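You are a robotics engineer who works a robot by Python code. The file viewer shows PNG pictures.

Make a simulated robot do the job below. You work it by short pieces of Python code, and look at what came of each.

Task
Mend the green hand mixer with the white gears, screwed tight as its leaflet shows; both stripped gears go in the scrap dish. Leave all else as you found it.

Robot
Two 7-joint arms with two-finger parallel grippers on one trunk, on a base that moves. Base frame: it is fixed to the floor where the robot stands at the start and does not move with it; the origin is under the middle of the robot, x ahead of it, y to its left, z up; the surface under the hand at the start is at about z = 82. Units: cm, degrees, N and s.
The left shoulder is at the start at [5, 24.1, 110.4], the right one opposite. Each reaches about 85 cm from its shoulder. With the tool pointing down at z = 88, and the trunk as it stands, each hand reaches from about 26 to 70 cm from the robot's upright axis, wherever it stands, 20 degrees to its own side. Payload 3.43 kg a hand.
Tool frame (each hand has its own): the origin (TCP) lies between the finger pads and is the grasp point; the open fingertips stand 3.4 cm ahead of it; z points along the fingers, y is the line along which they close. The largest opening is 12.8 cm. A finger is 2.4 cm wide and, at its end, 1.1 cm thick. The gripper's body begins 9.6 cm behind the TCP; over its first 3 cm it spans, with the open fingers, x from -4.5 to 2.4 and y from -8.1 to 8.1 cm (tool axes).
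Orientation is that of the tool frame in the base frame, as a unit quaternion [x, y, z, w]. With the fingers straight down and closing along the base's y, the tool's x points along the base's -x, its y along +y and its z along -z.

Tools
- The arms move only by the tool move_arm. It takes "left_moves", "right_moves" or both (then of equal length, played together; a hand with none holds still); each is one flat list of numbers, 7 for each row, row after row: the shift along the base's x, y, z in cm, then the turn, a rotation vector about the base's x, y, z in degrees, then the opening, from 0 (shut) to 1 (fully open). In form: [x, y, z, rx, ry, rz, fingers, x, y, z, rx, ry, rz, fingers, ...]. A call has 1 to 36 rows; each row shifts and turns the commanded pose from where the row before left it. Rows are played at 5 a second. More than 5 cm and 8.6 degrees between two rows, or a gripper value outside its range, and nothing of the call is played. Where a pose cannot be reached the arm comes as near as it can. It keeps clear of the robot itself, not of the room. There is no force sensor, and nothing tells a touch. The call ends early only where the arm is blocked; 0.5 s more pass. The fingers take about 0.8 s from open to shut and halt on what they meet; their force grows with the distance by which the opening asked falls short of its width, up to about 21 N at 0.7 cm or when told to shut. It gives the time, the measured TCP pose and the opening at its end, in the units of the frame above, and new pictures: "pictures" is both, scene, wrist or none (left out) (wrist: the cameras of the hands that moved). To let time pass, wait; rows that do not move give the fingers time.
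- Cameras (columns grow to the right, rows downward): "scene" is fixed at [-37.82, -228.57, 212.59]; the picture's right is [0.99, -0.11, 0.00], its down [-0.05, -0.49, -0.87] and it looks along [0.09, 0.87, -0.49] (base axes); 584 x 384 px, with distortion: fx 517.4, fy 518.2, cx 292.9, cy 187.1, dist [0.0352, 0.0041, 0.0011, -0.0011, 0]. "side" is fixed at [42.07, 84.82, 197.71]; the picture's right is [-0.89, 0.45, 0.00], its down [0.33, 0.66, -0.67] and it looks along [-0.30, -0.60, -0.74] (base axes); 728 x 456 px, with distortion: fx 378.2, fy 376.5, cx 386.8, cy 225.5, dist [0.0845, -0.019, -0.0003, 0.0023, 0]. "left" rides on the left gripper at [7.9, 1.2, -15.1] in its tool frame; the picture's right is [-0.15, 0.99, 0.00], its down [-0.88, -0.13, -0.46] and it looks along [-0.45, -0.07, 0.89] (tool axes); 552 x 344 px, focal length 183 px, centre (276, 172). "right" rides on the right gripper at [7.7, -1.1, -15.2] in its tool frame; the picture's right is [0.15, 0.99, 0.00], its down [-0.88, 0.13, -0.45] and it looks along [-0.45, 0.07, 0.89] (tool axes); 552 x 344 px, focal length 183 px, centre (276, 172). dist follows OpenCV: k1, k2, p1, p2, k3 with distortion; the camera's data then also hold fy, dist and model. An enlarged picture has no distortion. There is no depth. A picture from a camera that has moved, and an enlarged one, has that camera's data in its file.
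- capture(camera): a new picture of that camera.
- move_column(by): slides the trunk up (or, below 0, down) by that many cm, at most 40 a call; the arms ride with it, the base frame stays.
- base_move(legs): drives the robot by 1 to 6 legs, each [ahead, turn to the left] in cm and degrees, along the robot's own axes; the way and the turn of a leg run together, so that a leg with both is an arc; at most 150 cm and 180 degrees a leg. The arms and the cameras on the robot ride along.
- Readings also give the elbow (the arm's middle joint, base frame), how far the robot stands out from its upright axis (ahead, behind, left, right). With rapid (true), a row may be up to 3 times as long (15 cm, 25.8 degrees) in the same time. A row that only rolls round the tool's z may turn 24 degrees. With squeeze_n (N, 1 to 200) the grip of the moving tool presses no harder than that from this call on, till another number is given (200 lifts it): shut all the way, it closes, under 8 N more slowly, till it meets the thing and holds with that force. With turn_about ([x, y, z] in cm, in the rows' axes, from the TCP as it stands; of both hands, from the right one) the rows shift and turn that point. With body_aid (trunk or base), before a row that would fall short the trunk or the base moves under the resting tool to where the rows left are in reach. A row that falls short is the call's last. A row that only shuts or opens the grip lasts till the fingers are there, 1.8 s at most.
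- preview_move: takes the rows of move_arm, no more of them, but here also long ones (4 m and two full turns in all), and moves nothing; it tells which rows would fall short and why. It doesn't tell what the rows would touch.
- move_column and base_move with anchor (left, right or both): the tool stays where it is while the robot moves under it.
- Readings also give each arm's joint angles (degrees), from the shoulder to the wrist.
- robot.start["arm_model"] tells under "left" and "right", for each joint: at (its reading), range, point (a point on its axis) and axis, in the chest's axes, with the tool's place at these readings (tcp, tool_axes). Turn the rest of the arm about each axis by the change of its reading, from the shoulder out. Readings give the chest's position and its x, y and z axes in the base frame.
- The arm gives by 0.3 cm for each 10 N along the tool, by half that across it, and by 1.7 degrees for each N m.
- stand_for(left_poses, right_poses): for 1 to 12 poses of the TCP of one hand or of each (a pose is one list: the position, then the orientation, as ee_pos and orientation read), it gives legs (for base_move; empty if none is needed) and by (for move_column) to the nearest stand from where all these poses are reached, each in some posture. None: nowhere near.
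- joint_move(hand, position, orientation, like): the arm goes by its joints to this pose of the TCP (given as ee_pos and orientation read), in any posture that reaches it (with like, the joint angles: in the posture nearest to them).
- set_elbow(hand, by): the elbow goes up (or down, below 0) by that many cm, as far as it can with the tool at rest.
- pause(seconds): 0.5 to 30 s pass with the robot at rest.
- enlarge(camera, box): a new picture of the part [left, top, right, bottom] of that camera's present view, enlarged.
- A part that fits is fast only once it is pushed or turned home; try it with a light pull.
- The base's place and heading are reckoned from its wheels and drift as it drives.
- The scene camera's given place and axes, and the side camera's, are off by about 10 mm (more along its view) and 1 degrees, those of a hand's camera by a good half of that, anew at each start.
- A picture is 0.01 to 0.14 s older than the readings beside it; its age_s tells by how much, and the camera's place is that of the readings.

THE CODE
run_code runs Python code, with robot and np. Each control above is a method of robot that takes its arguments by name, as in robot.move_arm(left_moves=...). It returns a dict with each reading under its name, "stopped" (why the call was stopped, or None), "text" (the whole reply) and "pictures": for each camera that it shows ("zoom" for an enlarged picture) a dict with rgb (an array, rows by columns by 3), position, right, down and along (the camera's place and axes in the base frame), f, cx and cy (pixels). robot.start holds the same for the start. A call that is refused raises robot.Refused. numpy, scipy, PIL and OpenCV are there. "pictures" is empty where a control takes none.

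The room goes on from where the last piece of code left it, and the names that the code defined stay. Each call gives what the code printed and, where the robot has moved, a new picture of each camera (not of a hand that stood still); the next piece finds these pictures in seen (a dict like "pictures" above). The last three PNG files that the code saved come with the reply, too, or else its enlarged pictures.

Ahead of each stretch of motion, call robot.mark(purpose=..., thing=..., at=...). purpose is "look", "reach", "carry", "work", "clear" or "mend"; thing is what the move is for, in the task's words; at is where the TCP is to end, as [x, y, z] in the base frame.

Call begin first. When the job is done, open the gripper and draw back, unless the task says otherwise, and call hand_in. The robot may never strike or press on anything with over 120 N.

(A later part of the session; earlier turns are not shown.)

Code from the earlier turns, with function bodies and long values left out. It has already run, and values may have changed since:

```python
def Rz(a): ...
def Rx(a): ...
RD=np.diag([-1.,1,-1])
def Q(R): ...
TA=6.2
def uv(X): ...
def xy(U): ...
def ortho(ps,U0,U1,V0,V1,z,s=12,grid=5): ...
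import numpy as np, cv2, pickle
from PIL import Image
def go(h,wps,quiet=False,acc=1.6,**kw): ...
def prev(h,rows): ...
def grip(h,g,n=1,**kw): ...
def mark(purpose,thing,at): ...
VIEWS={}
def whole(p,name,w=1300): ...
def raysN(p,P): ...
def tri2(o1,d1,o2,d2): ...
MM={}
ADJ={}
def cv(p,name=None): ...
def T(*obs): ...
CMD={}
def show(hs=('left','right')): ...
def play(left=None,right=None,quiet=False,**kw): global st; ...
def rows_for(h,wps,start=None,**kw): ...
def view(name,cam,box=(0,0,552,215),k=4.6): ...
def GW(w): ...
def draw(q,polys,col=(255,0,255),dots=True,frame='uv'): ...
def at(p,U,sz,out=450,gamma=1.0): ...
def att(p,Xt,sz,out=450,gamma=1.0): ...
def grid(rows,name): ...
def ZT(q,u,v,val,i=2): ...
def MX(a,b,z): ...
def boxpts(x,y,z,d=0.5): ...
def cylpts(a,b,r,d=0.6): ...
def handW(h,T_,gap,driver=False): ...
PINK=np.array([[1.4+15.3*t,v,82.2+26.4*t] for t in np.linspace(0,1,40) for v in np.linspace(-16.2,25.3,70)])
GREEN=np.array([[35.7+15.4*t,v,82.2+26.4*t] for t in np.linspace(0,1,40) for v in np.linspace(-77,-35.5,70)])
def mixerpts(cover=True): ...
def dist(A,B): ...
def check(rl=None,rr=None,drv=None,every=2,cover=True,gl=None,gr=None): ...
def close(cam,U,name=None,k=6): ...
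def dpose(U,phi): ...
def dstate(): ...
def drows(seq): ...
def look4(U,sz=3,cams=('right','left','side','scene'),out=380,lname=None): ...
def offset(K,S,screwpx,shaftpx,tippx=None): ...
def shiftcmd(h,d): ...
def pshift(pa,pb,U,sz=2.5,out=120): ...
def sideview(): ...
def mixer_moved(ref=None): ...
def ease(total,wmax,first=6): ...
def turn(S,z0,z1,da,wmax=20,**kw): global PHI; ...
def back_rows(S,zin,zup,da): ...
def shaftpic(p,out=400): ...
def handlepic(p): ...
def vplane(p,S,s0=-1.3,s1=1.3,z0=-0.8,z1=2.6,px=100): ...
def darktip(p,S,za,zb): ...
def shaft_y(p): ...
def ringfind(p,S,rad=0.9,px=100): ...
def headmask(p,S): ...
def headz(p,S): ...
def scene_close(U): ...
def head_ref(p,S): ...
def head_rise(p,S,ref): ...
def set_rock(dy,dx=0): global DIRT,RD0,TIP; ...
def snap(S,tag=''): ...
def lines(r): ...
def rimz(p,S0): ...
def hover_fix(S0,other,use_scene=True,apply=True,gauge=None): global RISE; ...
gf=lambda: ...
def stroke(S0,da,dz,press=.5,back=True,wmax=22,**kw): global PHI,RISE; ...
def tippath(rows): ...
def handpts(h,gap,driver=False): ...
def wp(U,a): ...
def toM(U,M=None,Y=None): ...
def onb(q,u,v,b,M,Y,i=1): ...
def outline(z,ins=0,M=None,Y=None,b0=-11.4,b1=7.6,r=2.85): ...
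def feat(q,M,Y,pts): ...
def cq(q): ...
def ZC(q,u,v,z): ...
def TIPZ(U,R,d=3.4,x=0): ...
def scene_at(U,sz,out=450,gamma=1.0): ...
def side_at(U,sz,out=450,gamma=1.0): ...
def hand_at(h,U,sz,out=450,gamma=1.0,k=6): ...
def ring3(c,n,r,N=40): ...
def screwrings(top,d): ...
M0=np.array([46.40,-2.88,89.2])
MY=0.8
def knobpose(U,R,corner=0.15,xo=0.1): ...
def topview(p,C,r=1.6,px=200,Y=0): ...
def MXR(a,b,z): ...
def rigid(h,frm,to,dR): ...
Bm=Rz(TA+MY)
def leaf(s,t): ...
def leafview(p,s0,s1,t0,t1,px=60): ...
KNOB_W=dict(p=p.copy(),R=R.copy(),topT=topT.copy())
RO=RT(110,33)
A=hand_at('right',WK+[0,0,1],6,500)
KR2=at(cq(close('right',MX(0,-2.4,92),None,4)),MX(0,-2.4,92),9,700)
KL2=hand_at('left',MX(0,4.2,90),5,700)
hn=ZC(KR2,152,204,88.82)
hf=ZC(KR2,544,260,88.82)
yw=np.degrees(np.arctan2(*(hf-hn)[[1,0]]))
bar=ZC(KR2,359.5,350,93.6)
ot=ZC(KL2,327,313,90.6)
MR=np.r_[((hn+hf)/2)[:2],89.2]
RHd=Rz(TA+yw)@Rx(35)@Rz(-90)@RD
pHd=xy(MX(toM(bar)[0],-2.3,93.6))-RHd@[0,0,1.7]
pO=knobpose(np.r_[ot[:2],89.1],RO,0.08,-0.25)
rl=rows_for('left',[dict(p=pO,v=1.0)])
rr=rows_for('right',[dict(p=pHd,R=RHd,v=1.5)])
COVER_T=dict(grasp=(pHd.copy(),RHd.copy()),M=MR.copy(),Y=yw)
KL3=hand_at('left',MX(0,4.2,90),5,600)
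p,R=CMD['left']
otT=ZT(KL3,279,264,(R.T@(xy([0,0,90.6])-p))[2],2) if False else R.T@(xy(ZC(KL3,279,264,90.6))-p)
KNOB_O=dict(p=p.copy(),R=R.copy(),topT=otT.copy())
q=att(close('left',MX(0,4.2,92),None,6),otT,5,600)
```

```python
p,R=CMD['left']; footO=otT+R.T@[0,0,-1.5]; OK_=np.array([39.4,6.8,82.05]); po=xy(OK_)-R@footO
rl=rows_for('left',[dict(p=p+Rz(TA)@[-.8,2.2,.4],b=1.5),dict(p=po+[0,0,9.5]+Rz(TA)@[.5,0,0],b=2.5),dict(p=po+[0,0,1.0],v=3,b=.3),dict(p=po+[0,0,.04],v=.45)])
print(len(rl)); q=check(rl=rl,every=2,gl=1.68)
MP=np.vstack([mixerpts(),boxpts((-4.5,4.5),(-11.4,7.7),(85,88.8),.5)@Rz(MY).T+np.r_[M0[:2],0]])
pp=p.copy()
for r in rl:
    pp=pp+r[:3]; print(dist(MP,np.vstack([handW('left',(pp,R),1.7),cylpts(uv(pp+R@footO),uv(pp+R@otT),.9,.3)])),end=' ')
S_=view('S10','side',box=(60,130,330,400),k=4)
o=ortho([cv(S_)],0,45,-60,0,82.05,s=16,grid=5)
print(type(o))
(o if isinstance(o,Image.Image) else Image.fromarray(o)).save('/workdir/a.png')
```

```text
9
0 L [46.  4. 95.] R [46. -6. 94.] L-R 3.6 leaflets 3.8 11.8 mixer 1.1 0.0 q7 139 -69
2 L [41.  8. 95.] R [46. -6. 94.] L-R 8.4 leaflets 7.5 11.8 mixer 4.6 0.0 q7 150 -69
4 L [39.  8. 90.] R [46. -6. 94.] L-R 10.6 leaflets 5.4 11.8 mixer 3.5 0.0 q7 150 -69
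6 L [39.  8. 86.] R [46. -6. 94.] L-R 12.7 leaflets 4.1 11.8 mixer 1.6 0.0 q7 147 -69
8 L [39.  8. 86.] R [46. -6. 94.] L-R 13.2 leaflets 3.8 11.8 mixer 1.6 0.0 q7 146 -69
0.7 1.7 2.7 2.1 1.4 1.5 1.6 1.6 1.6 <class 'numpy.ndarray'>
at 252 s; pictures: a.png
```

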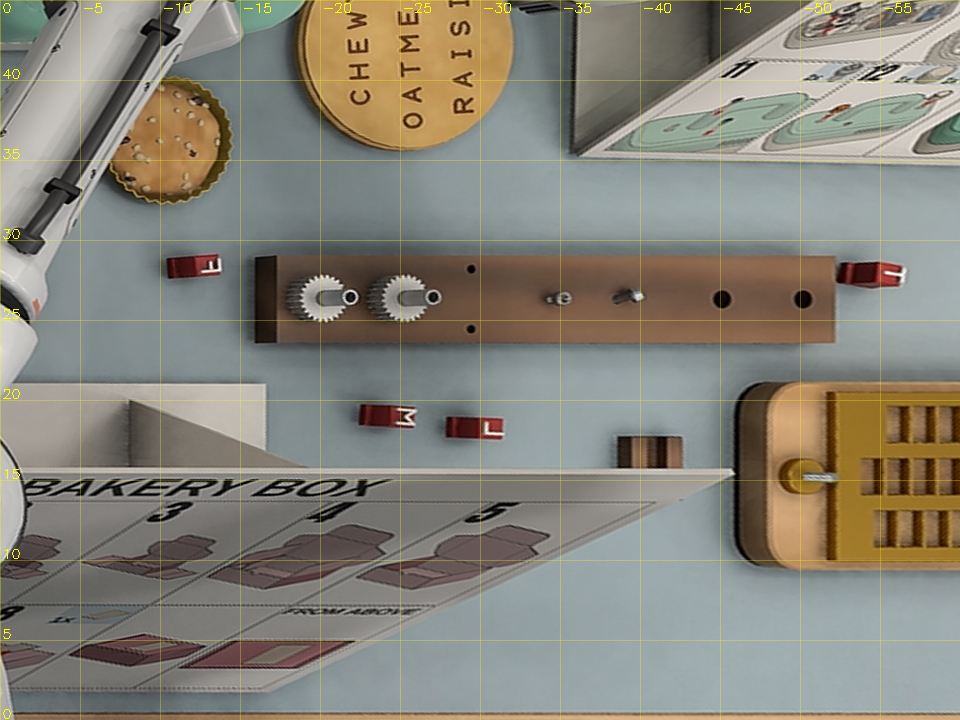

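```python
p,R=CMD['right']; d=Bm@[-0.09,0.03,0]
rr=rows_for('right',[dict(p=p+[0,0,.62],v=.4,b=.05),dict(p=p+[0,0,.9]+d,v=.3,b=.05),dict(p=p+[0,0,2.5]+d,v=.6)])
mark('carry','orange button to the table (left), cover off the mixer (right)',po)
play(left=rl,right=rr)
KNOB_O.update(park=(CMD['left'][0].copy(),CMD['left'][1].copy()),footT=footO.copy(),U=OK_.copy())
grid([[hand_at('left',OK_+[0,0,1],7,600),scene_at(OK_+[0,0,1],8,600)],[side_at(MX(0,-3,87),24,600),scene_at(MX(0,-3,87),21,600)]],'/workdir/a.png')
```

```text
left cmd [38.82  8.38 85.59] read-cmd [-0.03  0.17 -0.05] [-0.17  0.15  0.01] gap 1.68 q [70, 14, -92, 68, 92, -48, 146] elb [ 12.  40. 113.]
right cmd [46.37 -6.13 96.99] read-cmd [0.12 0.16 0.08] [-0.29  0.03  0.1 ] gap 2.01 q [91, 48, -105, 73, -53, 59, -67] elb [ 22. -35. 123.]
t 254.3 chest [-14.16   3.72 123.23]
at 254 s; pictures: scene, right, left, side, a.png
```

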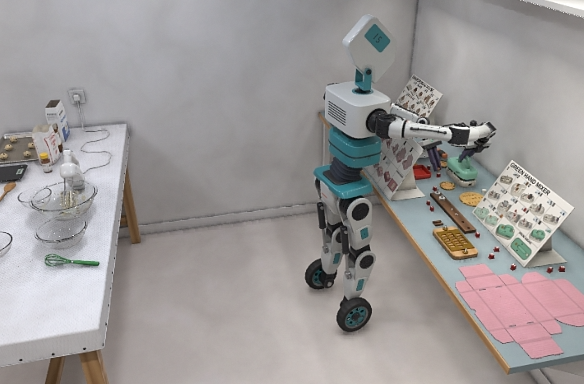

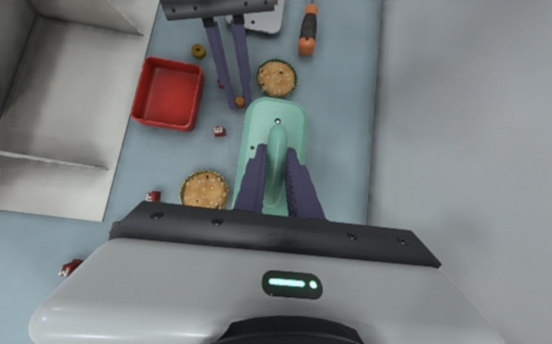

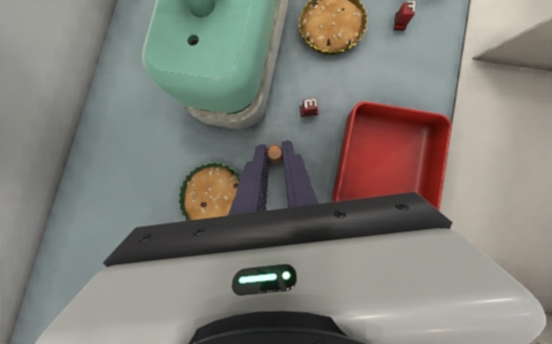

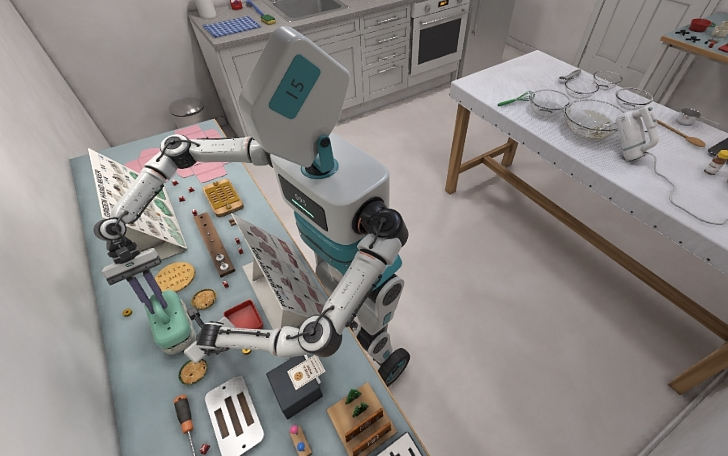

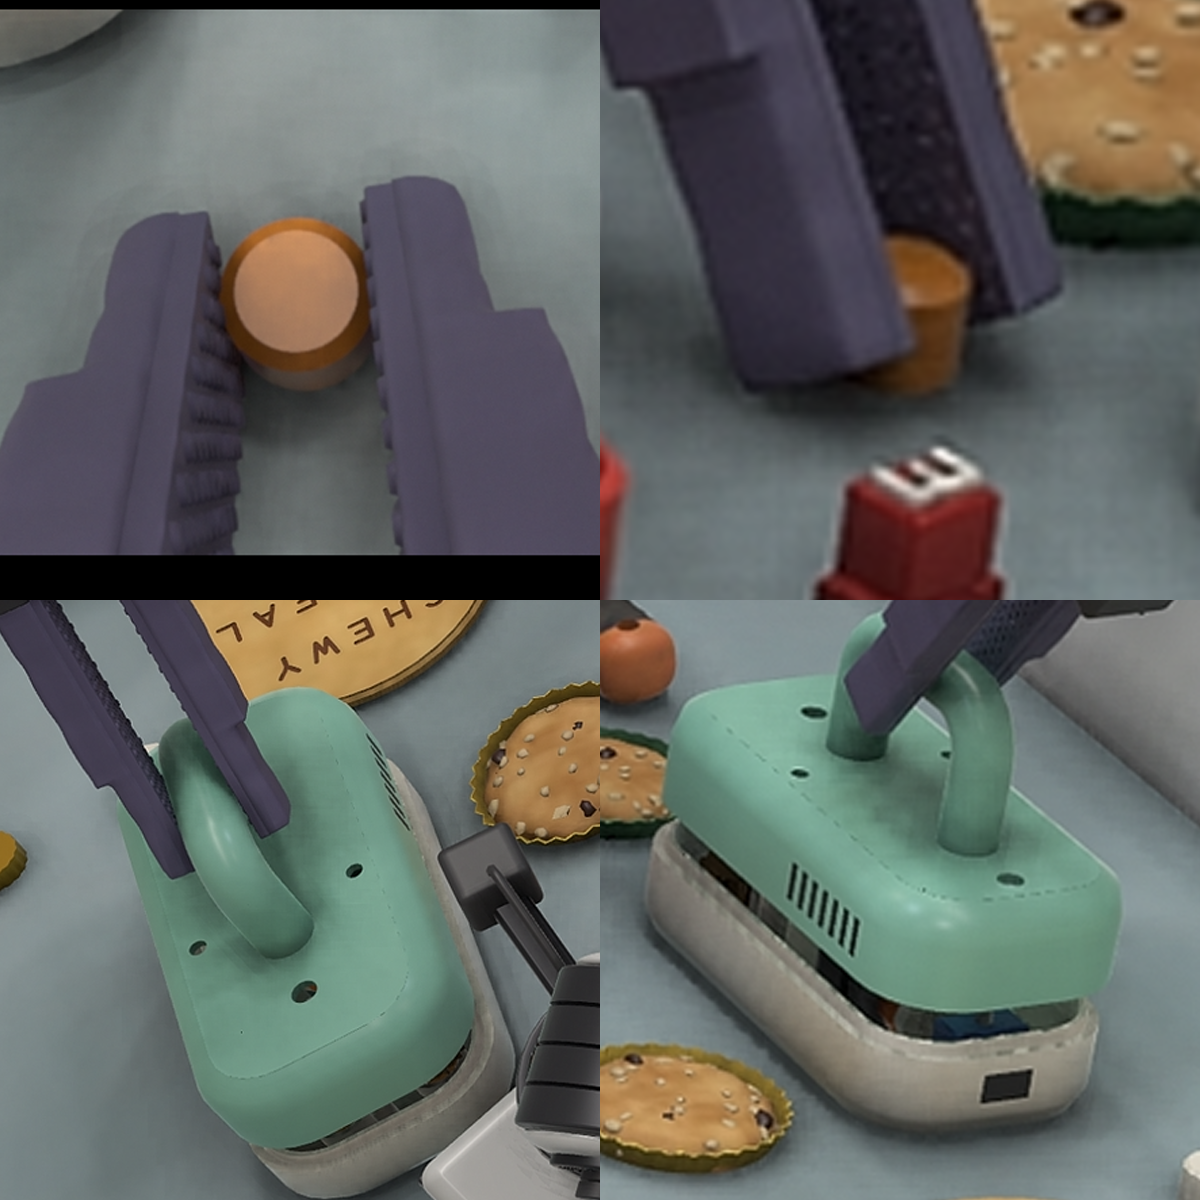

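```python
grip('left',GW(3.2),quiet=True)
pl0,Rl0=CMD['left']
rl=rows_for('left',[dict(p=pl0+[0,0,2.5]+Rz(TA)@[-.3,.8,0],b=1.5),dict(p=xy([40.5,13,94]))])
p,R=CMD['right']; pg=COVER_T['grasp'][0]; CP=np.array([8.7,-29.8]); pc_=xy(np.r_[uv(pg)[:2]-MR[:2]+CP,uv(pg)[2]-2.95])
rr=rows_for('right',[dict(p=np.r_[p[:2],102.2],v=1.6,b=.8),dict(p=xy([39,-29,102.2]),v=4,b=7),dict(p=np.r_[pc_[:2],100],v=4,b=4),dict(p=pc_+[0,0,.7],v=2.5)])
print(len(rl),len(rr)); q=check(rl=rl,rr=rr,every=3,gr=2.0,cover=False); print(q)
CV=boxpts((-4.5,4.5),(-11.4,7.7),(85,88.8),.7)@Rz(MY).T+np.r_[MR[:2],0]; pp=p.copy()
for r in rr:
    pp=pp+r[:3]; d=uv(pp)-uv(pg); print(d.round(0),dist(np.vstack([PINK,GREEN]),CV+d),end=' | ')
prev('right',rr)
```

```text
5 21
0 L [39.  9. 87.] R [46. -6. 98.] L-R 14.4 leaflets 4.3 13.8 mixer 1.9 9.6 q7 147 -66
3 L [40. 12. 93.] R [ 46.  -7. 102.] L-R 16.9 leaflets 8.5 15.1 mixer 7.7 13.6 q7 145 -64
6 L [40. 13. 94.] R [ 42. -18. 102.] L-R 26.2 leaflets 9.1 8.3 mixer 8.6 14.0 q7 144 -73
9 L [40. 13. 94.] R [ 37. -28. 102.] L-R 35.2 leaflets 9.1 6.0 mixer 8.6 18.5 q7 144 -81
12 L [40. 13. 94.] R [ 27. -31. 101.] L-R 39.2 leaflets 9.1 14.9 mixer 8.6 23.6 q7 144 -80
15 L [40. 13. 94.] R [ 15. -32. 100.] L-R 41.1 leaflets 9.1 13.3 mixer 8.6 32.1 q7 144 -86
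18 L [40. 13. 94.] R [  9. -33.  96.] L-R 40.2 leaflets 9.1 14.0 mixer 8.6 36.2 q7 144 -95
20 L [40. 13. 94.] R [  9. -33.  93.] L-R 40.3 leaflets 9.1 14.1 mixer 8.6 35.4 q7 144 -98
{'left': array([ 77.47,  19.96, -87.45,  72.75,  97.82, -56.75, 144.38]), 'right': array([  97.63,  137.15, -114.96,  122.49,  -69.94,   79.19,  -97.95])}
[-0.  0.  3.] 21.3 | [-0.  0.  5.] 21.3 | [-0.  0.  6.] 21.3 | [-1. -1.  7.] 20.0 | [-2. -5.  7.] 16.5 | [-3. -9.  7.] 12.8 | [ -4. -12.   7.] 9.0 | [ -5. -16.   7.] 5.3 | [ -7. -19.   7.] 2.0 | [ -9. -22.   7.] 0.4 | [-12. -23.   7.] 2.2 | [-16. -24.   7.] 5.3 | [-20. -25.   6.] 8.5 | [-24. -25.   6.] 9.0 | [-28. -26.   6.] 6.6 | [-32. -26.   5.] 5.3 | [-35. -27.   5.] 5.6 | [-37. -27.   4.] 5.9 | [-38. -27.   1.] 5.9 | [-38. -27.  -1.] 6.0 | [-38. -27.  -2.] 6.0 | every row is in reach
at 255 s; pictures: scene, left, side
```

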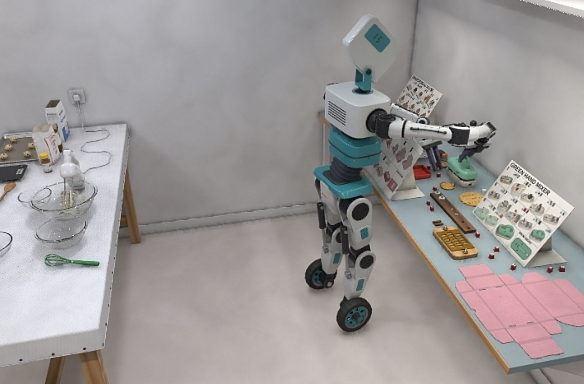

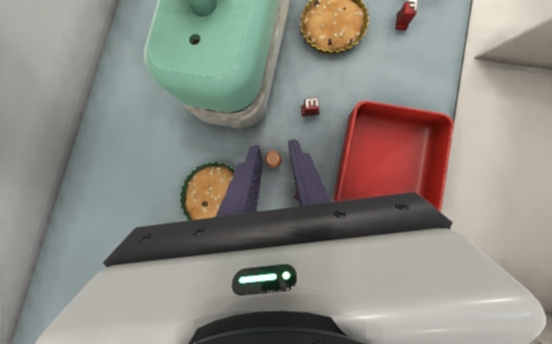

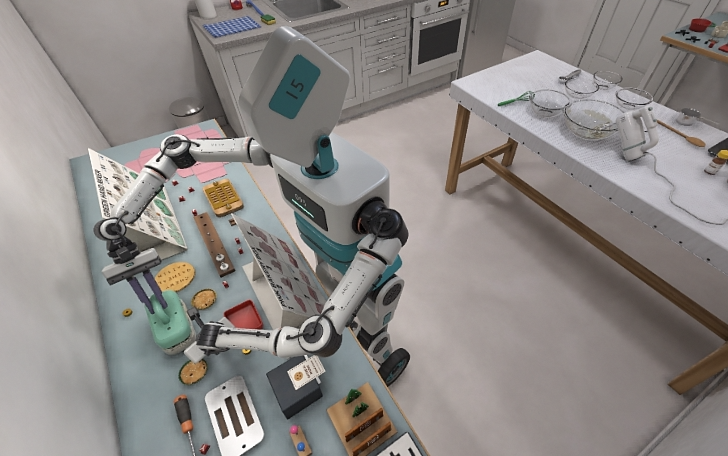

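```python
rr=rows_for('right',[dict(p=np.r_[p[:2],102.2],v=1.6,b=.8),dict(p=xy([24,-30,102.2]),v=4,b=6),dict(p=np.r_[pc_[:2],99],v=4,b=4),dict(p=pc_+[0,0,.7],v=2.5)])
q=check(rl=rl,rr=rr,every=3,gr=2.0,cover=False); pp=p.copy()
for r in rr:
    pp=pp+r[:3]; d=uv(pp)-uv(pg); print(d.round(0),dist(np.vstack([PINK,GREEN]),CV+d),end=' | ')
grid([[hand_at('left',OK_+[0,0,1],7,600),scene_at(OK_+[0,0,1],8,600)]],'/workdir/a.png')
```

```text
0 L [39.  9. 87.] R [46. -6. 98.] L-R 14.4 leaflets 4.3 13.8 mixer 1.9 9.6 q7 147 -66
3 L [40. 12. 93.] R [ 45.  -7. 102.] L-R 16.5 leaflets 8.5 15.5 mixer 7.7 13.6 q7 145 -63
6 L [40. 13. 94.] R [ 37. -16. 102.] L-R 23.5 leaflets 9.1 12.8 mixer 8.6 13.9 q7 144 -63
9 L [40. 13. 94.] R [ 29. -24. 102.] L-R 32.6 leaflets 9.1 13.2 mixer 8.6 19.5 q7 144 -70
12 L [40. 13. 94.] R [ 20. -31. 101.] L-R 41.4 leaflets 9.1 12.9 mixer 8.6 27.9 q7 144 -80
15 L [40. 13. 94.] R [ 10. -33.  99.] L-R 40.3 leaflets 9.1 13.8 mixer 8.6 36.0 q7 144 -92
18 L [40. 13. 94.] R [  9. -33.  93.] L-R 40.2 leaflets 9.1 14.1 mixer 8.6 35.4 q7 144 -97
[-0.  0.  3.] 21.3 | [-0.  0.  5.] 21.3 | [-0.  0.  6.] 21.3 | [-1. -1.  7.] 20.3 | [-4. -4.  7.] 17.6 | [-6. -7.  7.] 14.8 | [-9. -9.  7.] 11.9 | [-12. -12.   7.] 9.2 | [-14. -15.   7.] 7.5 | [-17. -18.   7.] 7.4 | [-20. -21.   7.] 9.0 | [-23. -23.   7.] 8.5 | [-26. -25.   6.] 6.6 | [-30. -25.   6.] 5.1 | [-34. -26.   5.] 5.2 | [-37. -27.   4.] 5.8 | [-38. -27.   1.] 5.9 | [-38. -27.  -1.] 6.0 | [-38. -27.  -2.] 6.0 |
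at 255 s; pictures: a.png
```

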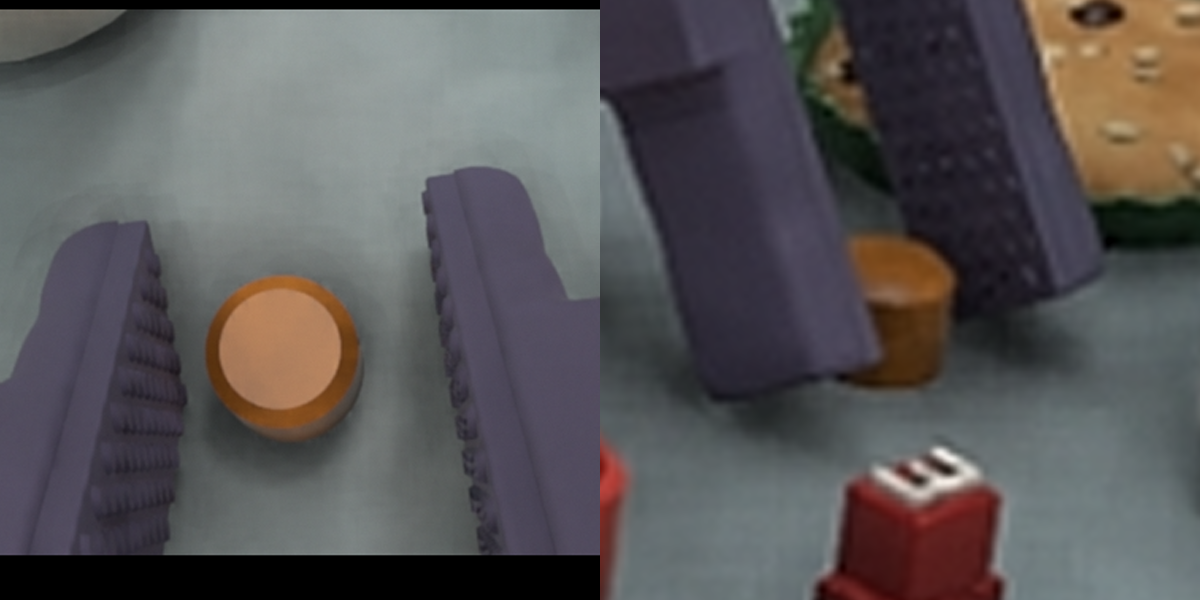

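```python
A=at(close('left',OK_+[0,0,1],None,6),OK_+[0,0,1],7,600); B=scene_at(OK_+[0,0,1],8,600); C=at(close('right',OK_+[0,0,1],None,6),OK_+[0,0,1],7,600)
print(T((A,280,349),(B,297,266)))
zs=[]
for (a,b),M in MM.items():
    if VIEWS[a]['stand']==2 and VIEWS[b]['stand']==2 and a in ADJ and b in ADJ and len(M)>10:
        o1,d1=raysN(cv(VIEWS[a]),M[:,:2]);o2,d2=raysN(cv(VIEWS[b]),M[:,2:]); X,e,s,t=tri2(o1,d1,o2,d2); ang=np.degrees(np.arccos((d1*d2).sum(1)))
        zs+=[uv(x) for x in X[(e<.05)&(ang>15)]]
zs=np.array(zs); lo=zs[zs[:,2]<82.6]; print(len(lo)); 
for x in lo[np.argsort(lo[:,2])][:40]: print(x,end=' ')
grid([[A,B,C]],'/workdir/a.png')
```

```text
(array([39.55,  7.41, 83.23]), [0.074, 0.074])
878
[48.4  10.7  81.36] [ 28.91 -16.32  81.66] [30.23 60.03 81.68] [ 28.9  -16.28  81.73] [46.83 35.56 81.77] [32.32 51.65 81.8 ] [19.91 16.97 81.88] [20.2  17.04 81.9 ] [ 20.83 -16.48  81.9 ] [ 20.83 -16.48  81.9 ] [ 29.06 -12.57  81.92] [ 20.83 -16.46  81.92] [ 11.64 -46.4   81.96] [ 28.43 -52.78  81.98] [ 39.02 -25.29  81.99] [17.23 29.14 82.03] [46.88 35.84 82.08] [39.53 -9.11 82.1 ] [ 36.   -13.64  82.13] [35.78 -6.43 82.14] [ 35.74 -23.36  82.14] [ 32.97 -11.77  82.15] [ 33.   -11.76  82.18] [ 33.   -11.72  82.21] [ 33.26 -12.29  82.23] [38.49 -7.32 82.24] [ 33.26 -12.27  82.25] [46.61 16.71 82.26] [ 33.02 -11.74  82.26] [48.73 12.43 82.26] [35.26 -7.3  82.26] [38.51 -7.32 82.27] [ 36.52 -13.45  82.28] [48.27 13.79 82.3 ] [33.48 -8.05 82.3 ] [ 37.93 -13.2   82.3 ] [38.52 -7.31 82.3 ] [48.73 12.43 82.31] [48.72 12.43 82.31] [ 38.37 -12.55  82.31]
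at 255 s; pictures: a.png
```

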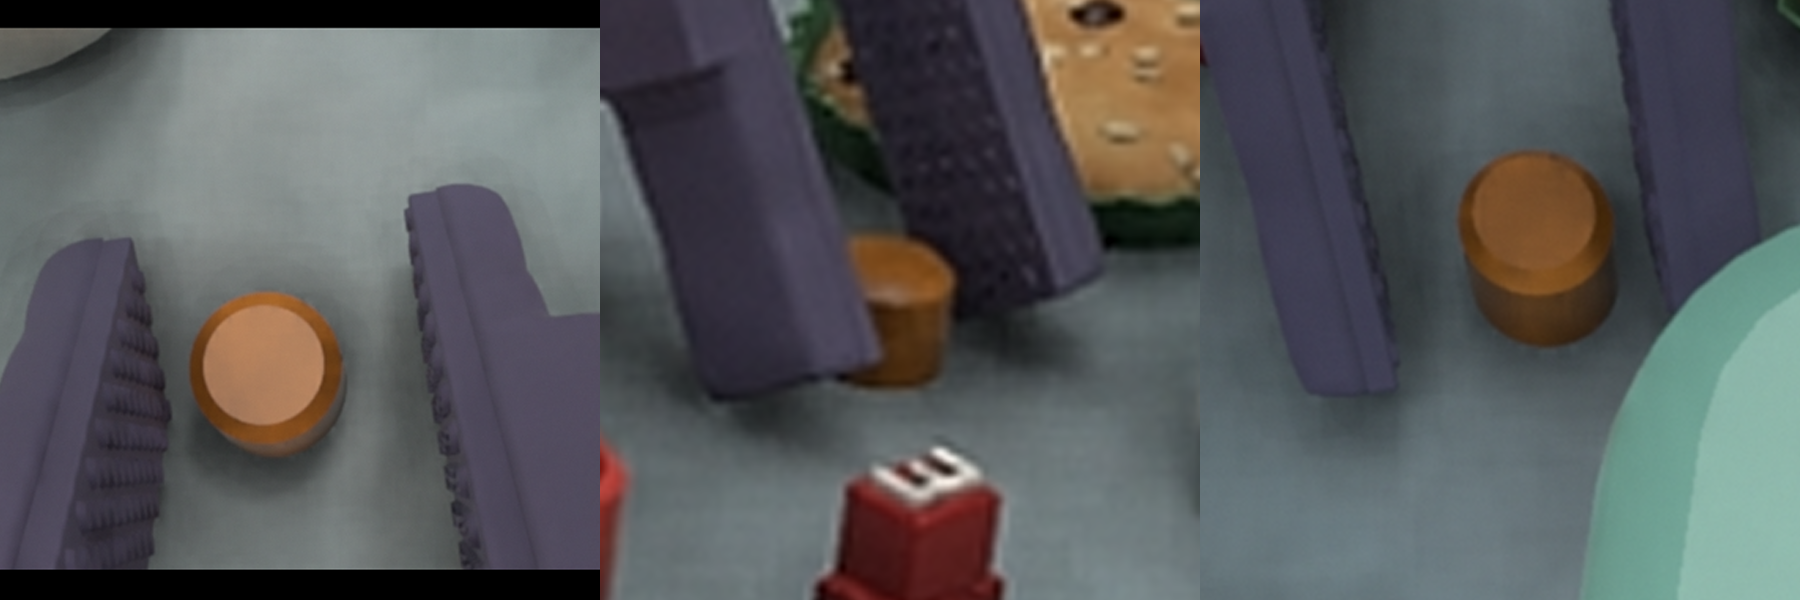

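```python
TZ=81.7
KNOB_O['U']=T((A,263,365),(C,334,210))[0]; print(KNOB_O['U'])
KNOB_W['U']=np.array([51.3,-19.4,83.2])
pc_=pc_-[0,0,.35]
rr=rows_for('right',[dict(p=np.r_[p[:2],102.2],v=1.6,b=.8),dict(p=xy([24,-30,102.2]),v=4,b=6),dict(p=np.r_[pc_[:2],99],v=4,b=4),dict(p=pc_+[0,0,.7],v=2.5)])
mark('carry','cover of the green mixer to a free spot',pc_)
play(left=rl,right=rr)
vl=view('i0l','left',box=(100,0,330,170),k=5); whole(vl,'/workdir/a.png',1200)
S_=view('i0s','side',box=(130,270,230,370),k=6)
grid([[at(S_,MX(0,-2,85),22,750),scene_at(MX(0,-2,85),22,750)],[scene_at(np.r_[CP,85]+[0,-2,0],24,750),side_at(np.r_[CP,85],30,750)]],'/workdir/b.png')
```

```text
[39.64  7.72 83.48]
left cmd [40.5 13.  94. ] read-cmd [-0.15  0.06 -0.12] [-0.07 -0.07  0.08] gap 3.2 q [78, 20, -88, 73, 99, -56, 144] elb [ 12.  43. 117.]
right cmd [  8.79 -33.2   92.39] read-cmd [ 0.09 -0.08  0.22] [-0.29  0.03  0.1 ] gap 2.01 q [98, 137, -115, 122, -71, 80, -98] elb [-20. -45. 119.]
t 259.9 chest [-14.08   3.69 123.08]
at 260 s; pictures: scene, right, left, side, a.png, b.png
```

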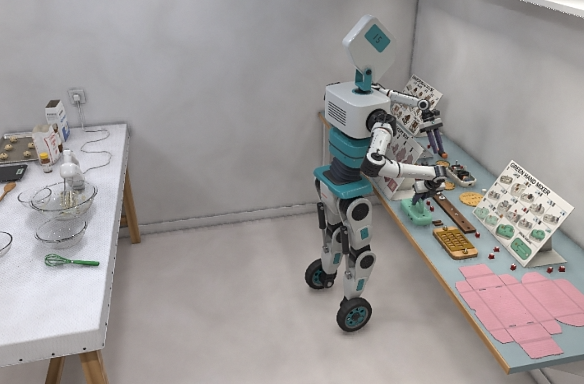

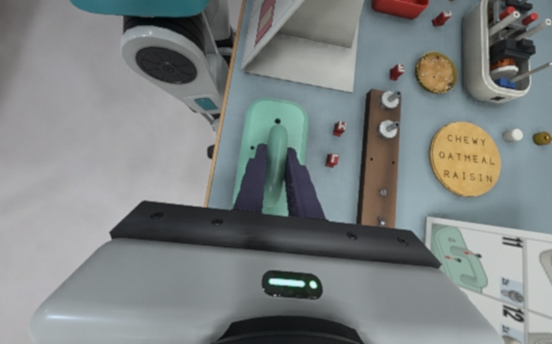

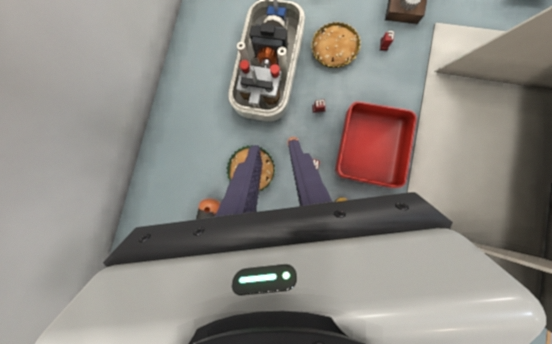

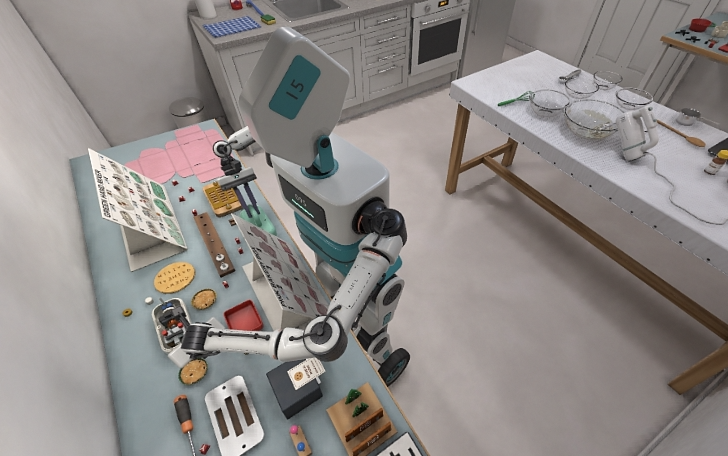

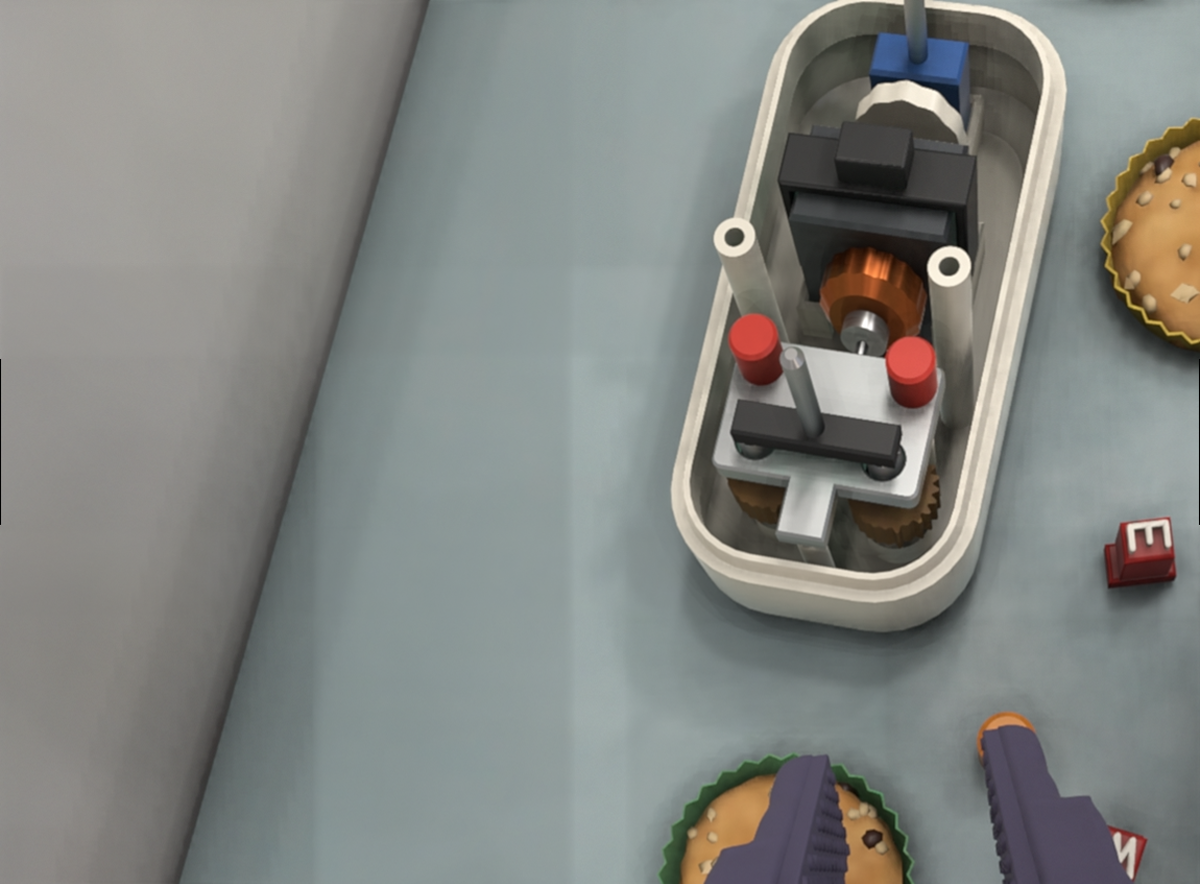

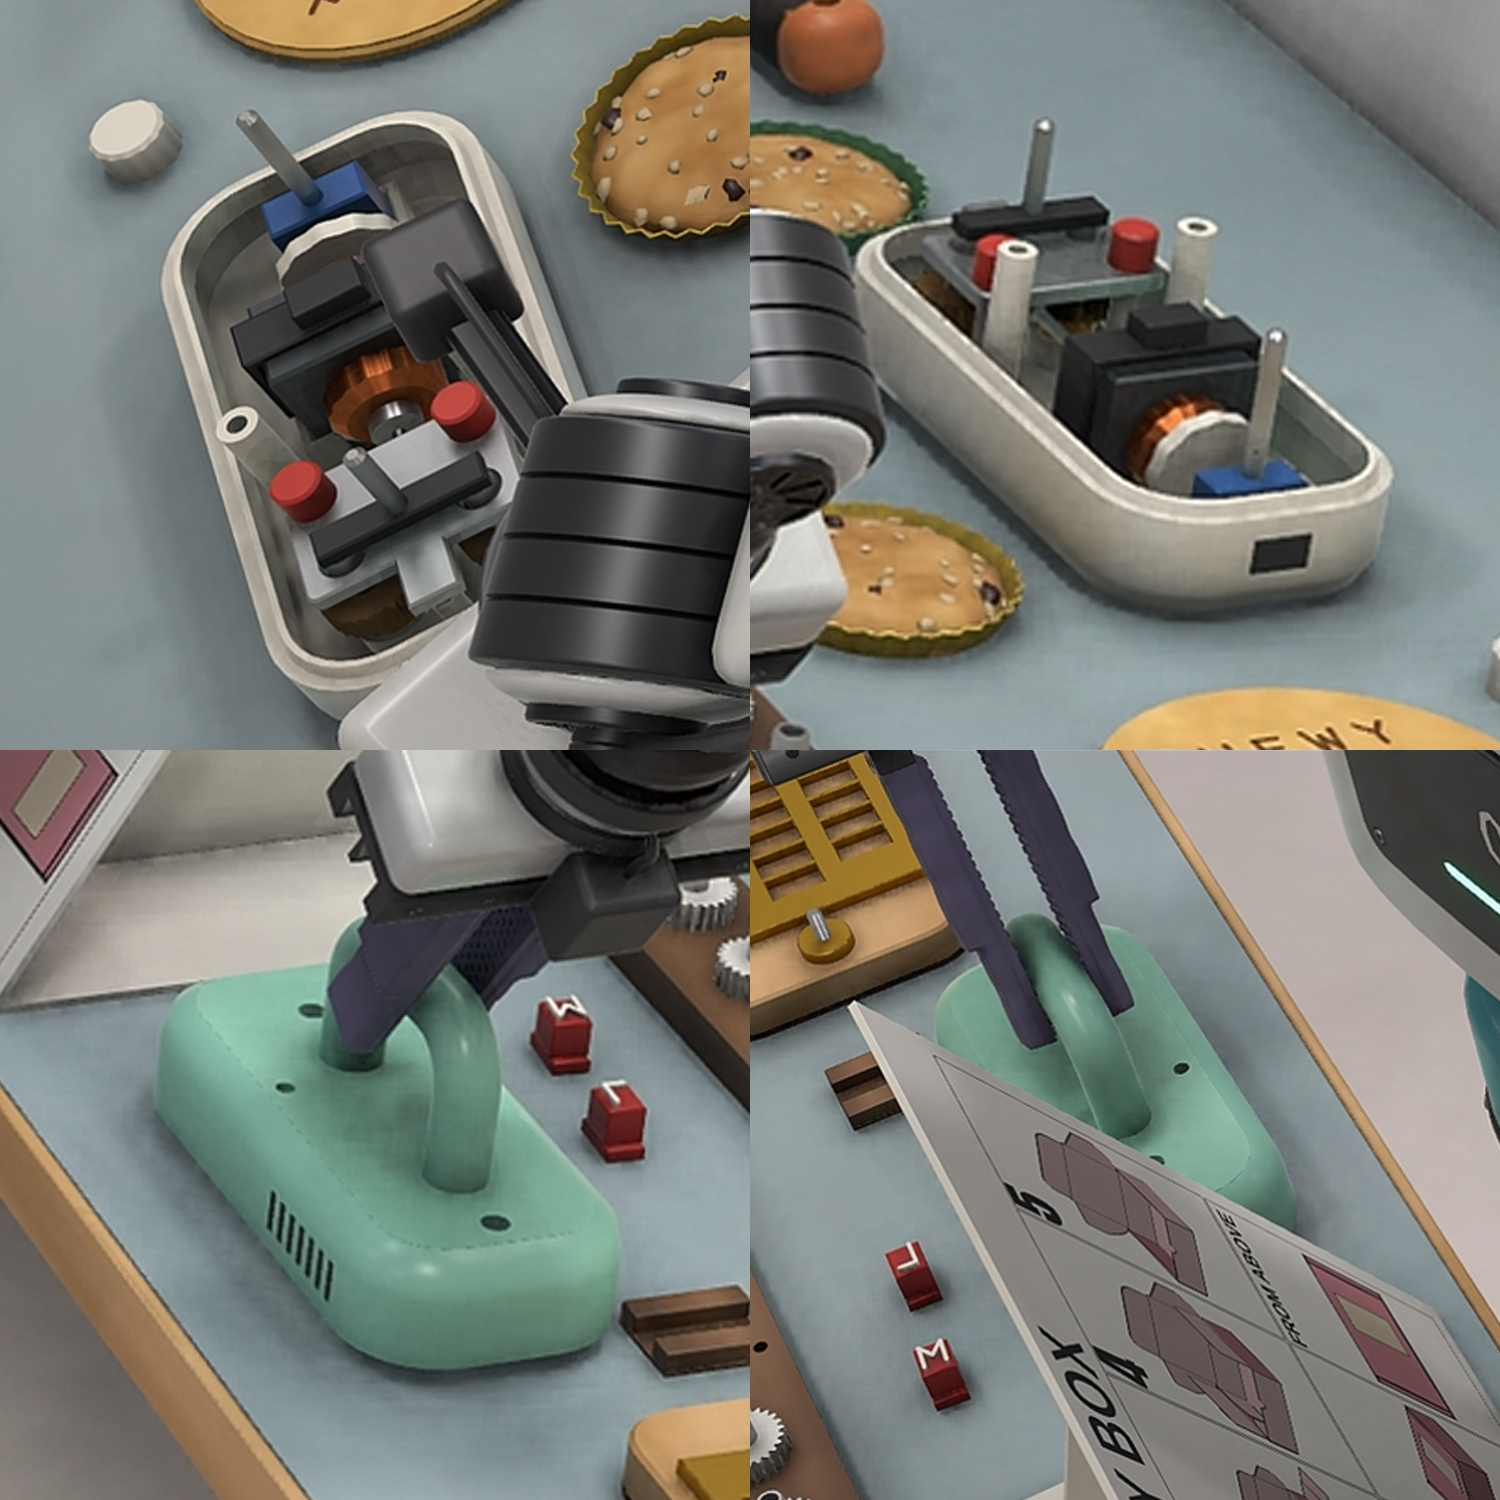

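```python
p,R=CMD['right']
go('right',[dict(p=p-[0,0,.92],v=.4)])
COVER_T['park']=(CMD['right'][0].copy(),CMD['right'][1].copy())
A=scene_at(np.r_[CP,85]+[0,-2,0],24,600)
mark('clear','cover of the green mixer on the table',CMD['right'][0]+[0,-2,4])
grip('right',GW(3.6),quiet=True)
B=scene_at(np.r_[CP,85]+[0,-2,0],24,600)
grid([[A,B]],'/workdir/c.png')
vl=view('i1l','left',box=(215,0,325,130),k=6)
IL=at(vl,MX(0,3,86),11,900); IS=at(VIEWS['i0s'],MX(0,3,86),11,900); IC=scene_at(MX(0,3,86),11,900)
grid([[IL,IS]],'/workdir/a.png'); grid([[IC]],'/workdir/b.png')
```

```text
right cmd [  8.79 -33.2   91.47] read-cmd [0.03 0.1  0.25] [-0.29 -0.13  0.05] gap 2.01 q [95, 135, -117, 122, -70, 75, -100] elb [-19. -46. 120.]
t 261.0 chest [-14.22   3.7  123.11]
at 262 s; pictures: scene, right, side, c.png, a.png, b.png
```

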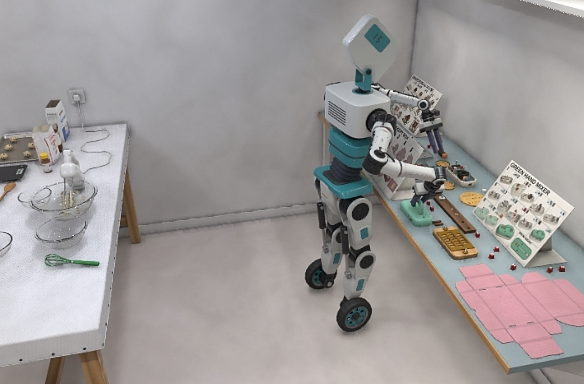

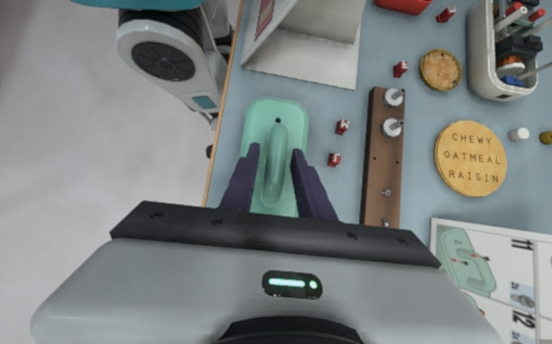

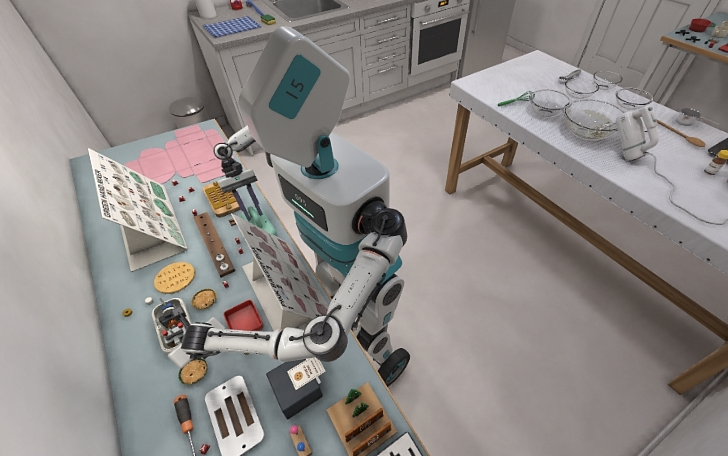

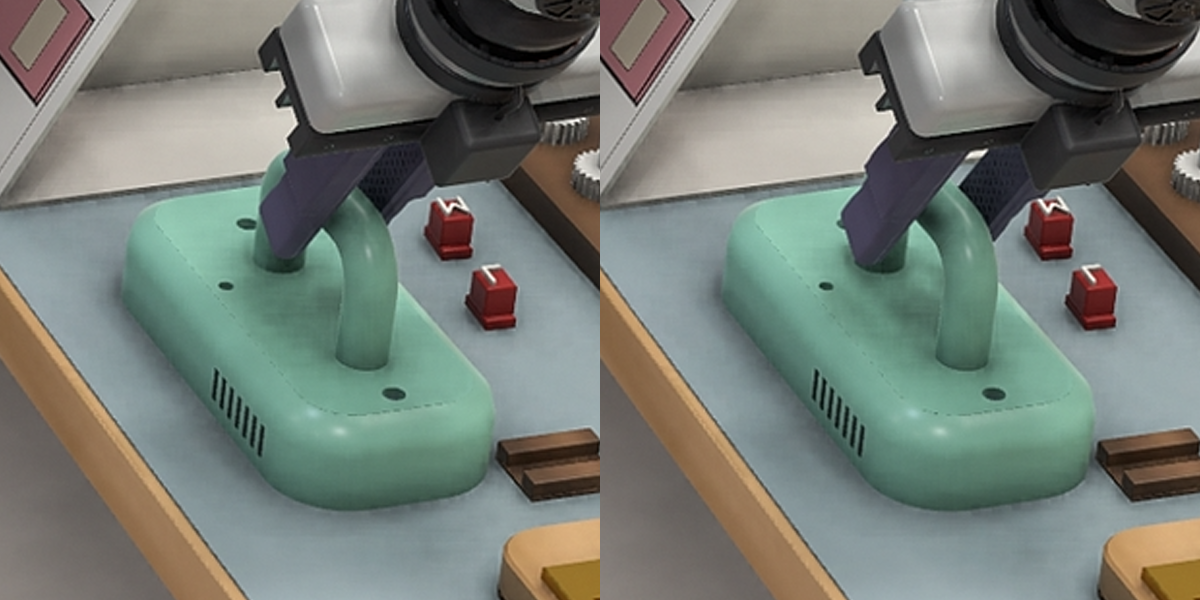

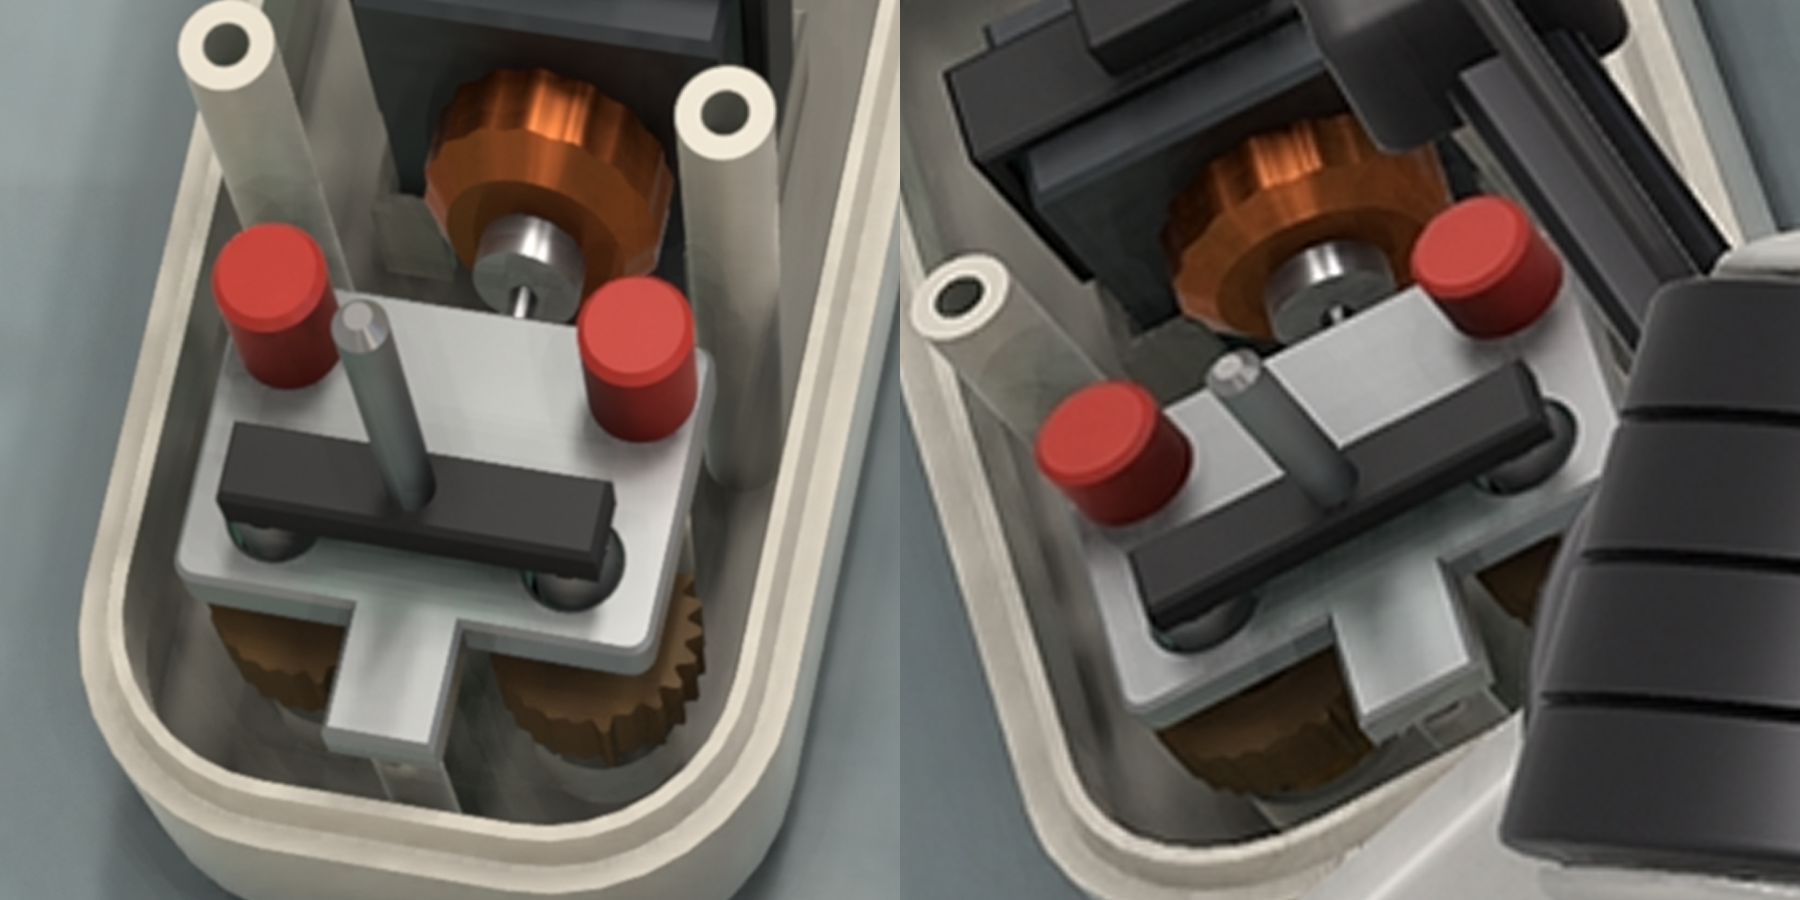

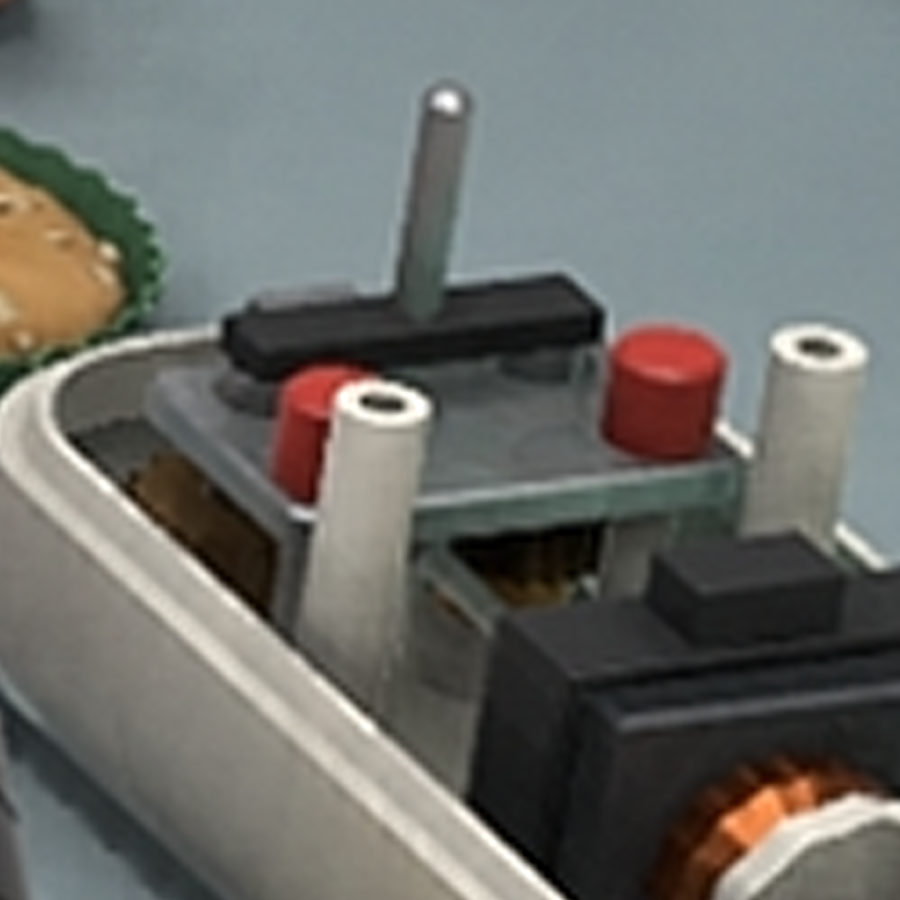

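```python
pts={'postF':[(IL,226,44),(IS,60,297),(IC,818,346)],'postN':[(IL,725,112),(IC,382,402)],
'capF':[(IL,270,272),(IS,195,431),(IC,668,348)],'capN':[(IL,636,324),(IS,569,246),(IC,335,388)],
'rod':[(IL,359,318),(IS,333,370),(IC,446,97)],
'barF+':[(IL,219,492),(IS,252,613),(IC,565,273)],'barF-':[(IL,234,422),(IS,228,556),(IC,604,308)],'barN+':[(IL,602,557),(IS,644,410),(IC,222,316)],'barN-':[(IL,614,483),(IS,621,359),(IC,255,352)],
'barN+low':[(IL,600,581),(IS,655,436)],
'tabF':[(IL,325,728),(IS,463,722),(IC,350,287)],'tabN':[(IL,433,742),(IS,573,657),(IC,245,296)],'tabrootF':[(IL,355,602),(IS,430,617)],'tabrootN':[(IL,460,617),(IS,540,560)],
'tabFlow':[(IL,329,752),(IS,477,742)]}
IN={}
for k_,o in pts.items(): IN[k_],e_=T(*o); print(k_,IN[k_],e_)
MH=np.r_[((IN['postF']+IN['postN'])/2)[:2],89.2]; YH=np.degrees(np.arctan2(*(IN['postF']-IN['postN'])[[1,0]])); print(MH,YH)
for k_ in IN: print(k_,toM(IN[k_],MH,YH))
```

```text
postF [49.26 -2.71 88.49] [0.043, 0.02, 0.035]
postN [43.47 -2.84 88.45] [0.02, 0.02]
capF [48.51 -0.72 87.56] [0.055, 0.039, 0.037]
capN [44.12 -0.77 87.54] [0.051, 0.051, 0.01]
rod [46.31  1.4  90.2 ] [0.036, 0.033, 0.03]
barF+ [48.57  1.88 87.29] [0.05, 0.054, 0.047]
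barF- [48.62  0.97 87.25] [0.05, 0.035, 0.034]
barN+ [43.97  1.81 87.25] [0.035, 0.012, 0.024]
barN- [44.02  0.92 87.21] [0.024, 0.041, 0.03]
barN+low [44.07  1.74 86.58] [0.024, 0.024]
tabF [47.01  3.99 86.24] [0.036, 0.035, 0.011]
tabN [45.64  3.95 86.31] [0.027, 0.06, 0.062]
tabrootF [47.1   2.18 85.91] [0.002, 0.002]
tabrootN [45.82  2.08 85.81] [0.012, 0.012]
tabFlow [47.05  4.01 85.71] [0.009, 0.009]
[46.36 -2.77 89.2 ] 1.231882845097853
postF [ 2.89 -0.   88.49]
postN [-2.89 -0.   88.45]
capF [ 2.19  2.01 87.56]
capN [-2.2   2.05 87.54]
rod [ 0.03  4.18 90.2 ]
barF+ [ 2.3   4.61 87.29]
barF- [ 2.34  3.7  87.25]
barN+ [-2.29  4.64 87.25]
barN- [-2.27  3.75 87.21]
barN+low [-2.2   4.57 86.58]
tabF [ 0.79  6.75 86.24]
tabN [-0.58  6.74 86.31]
tabrootF [ 0.85  4.93 85.91]
tabrootN [-0.44  4.87 85.81]
tabFlow [ 0.84  6.76 85.71]
at 262 s; pictures: none, as the robot has not moved
```

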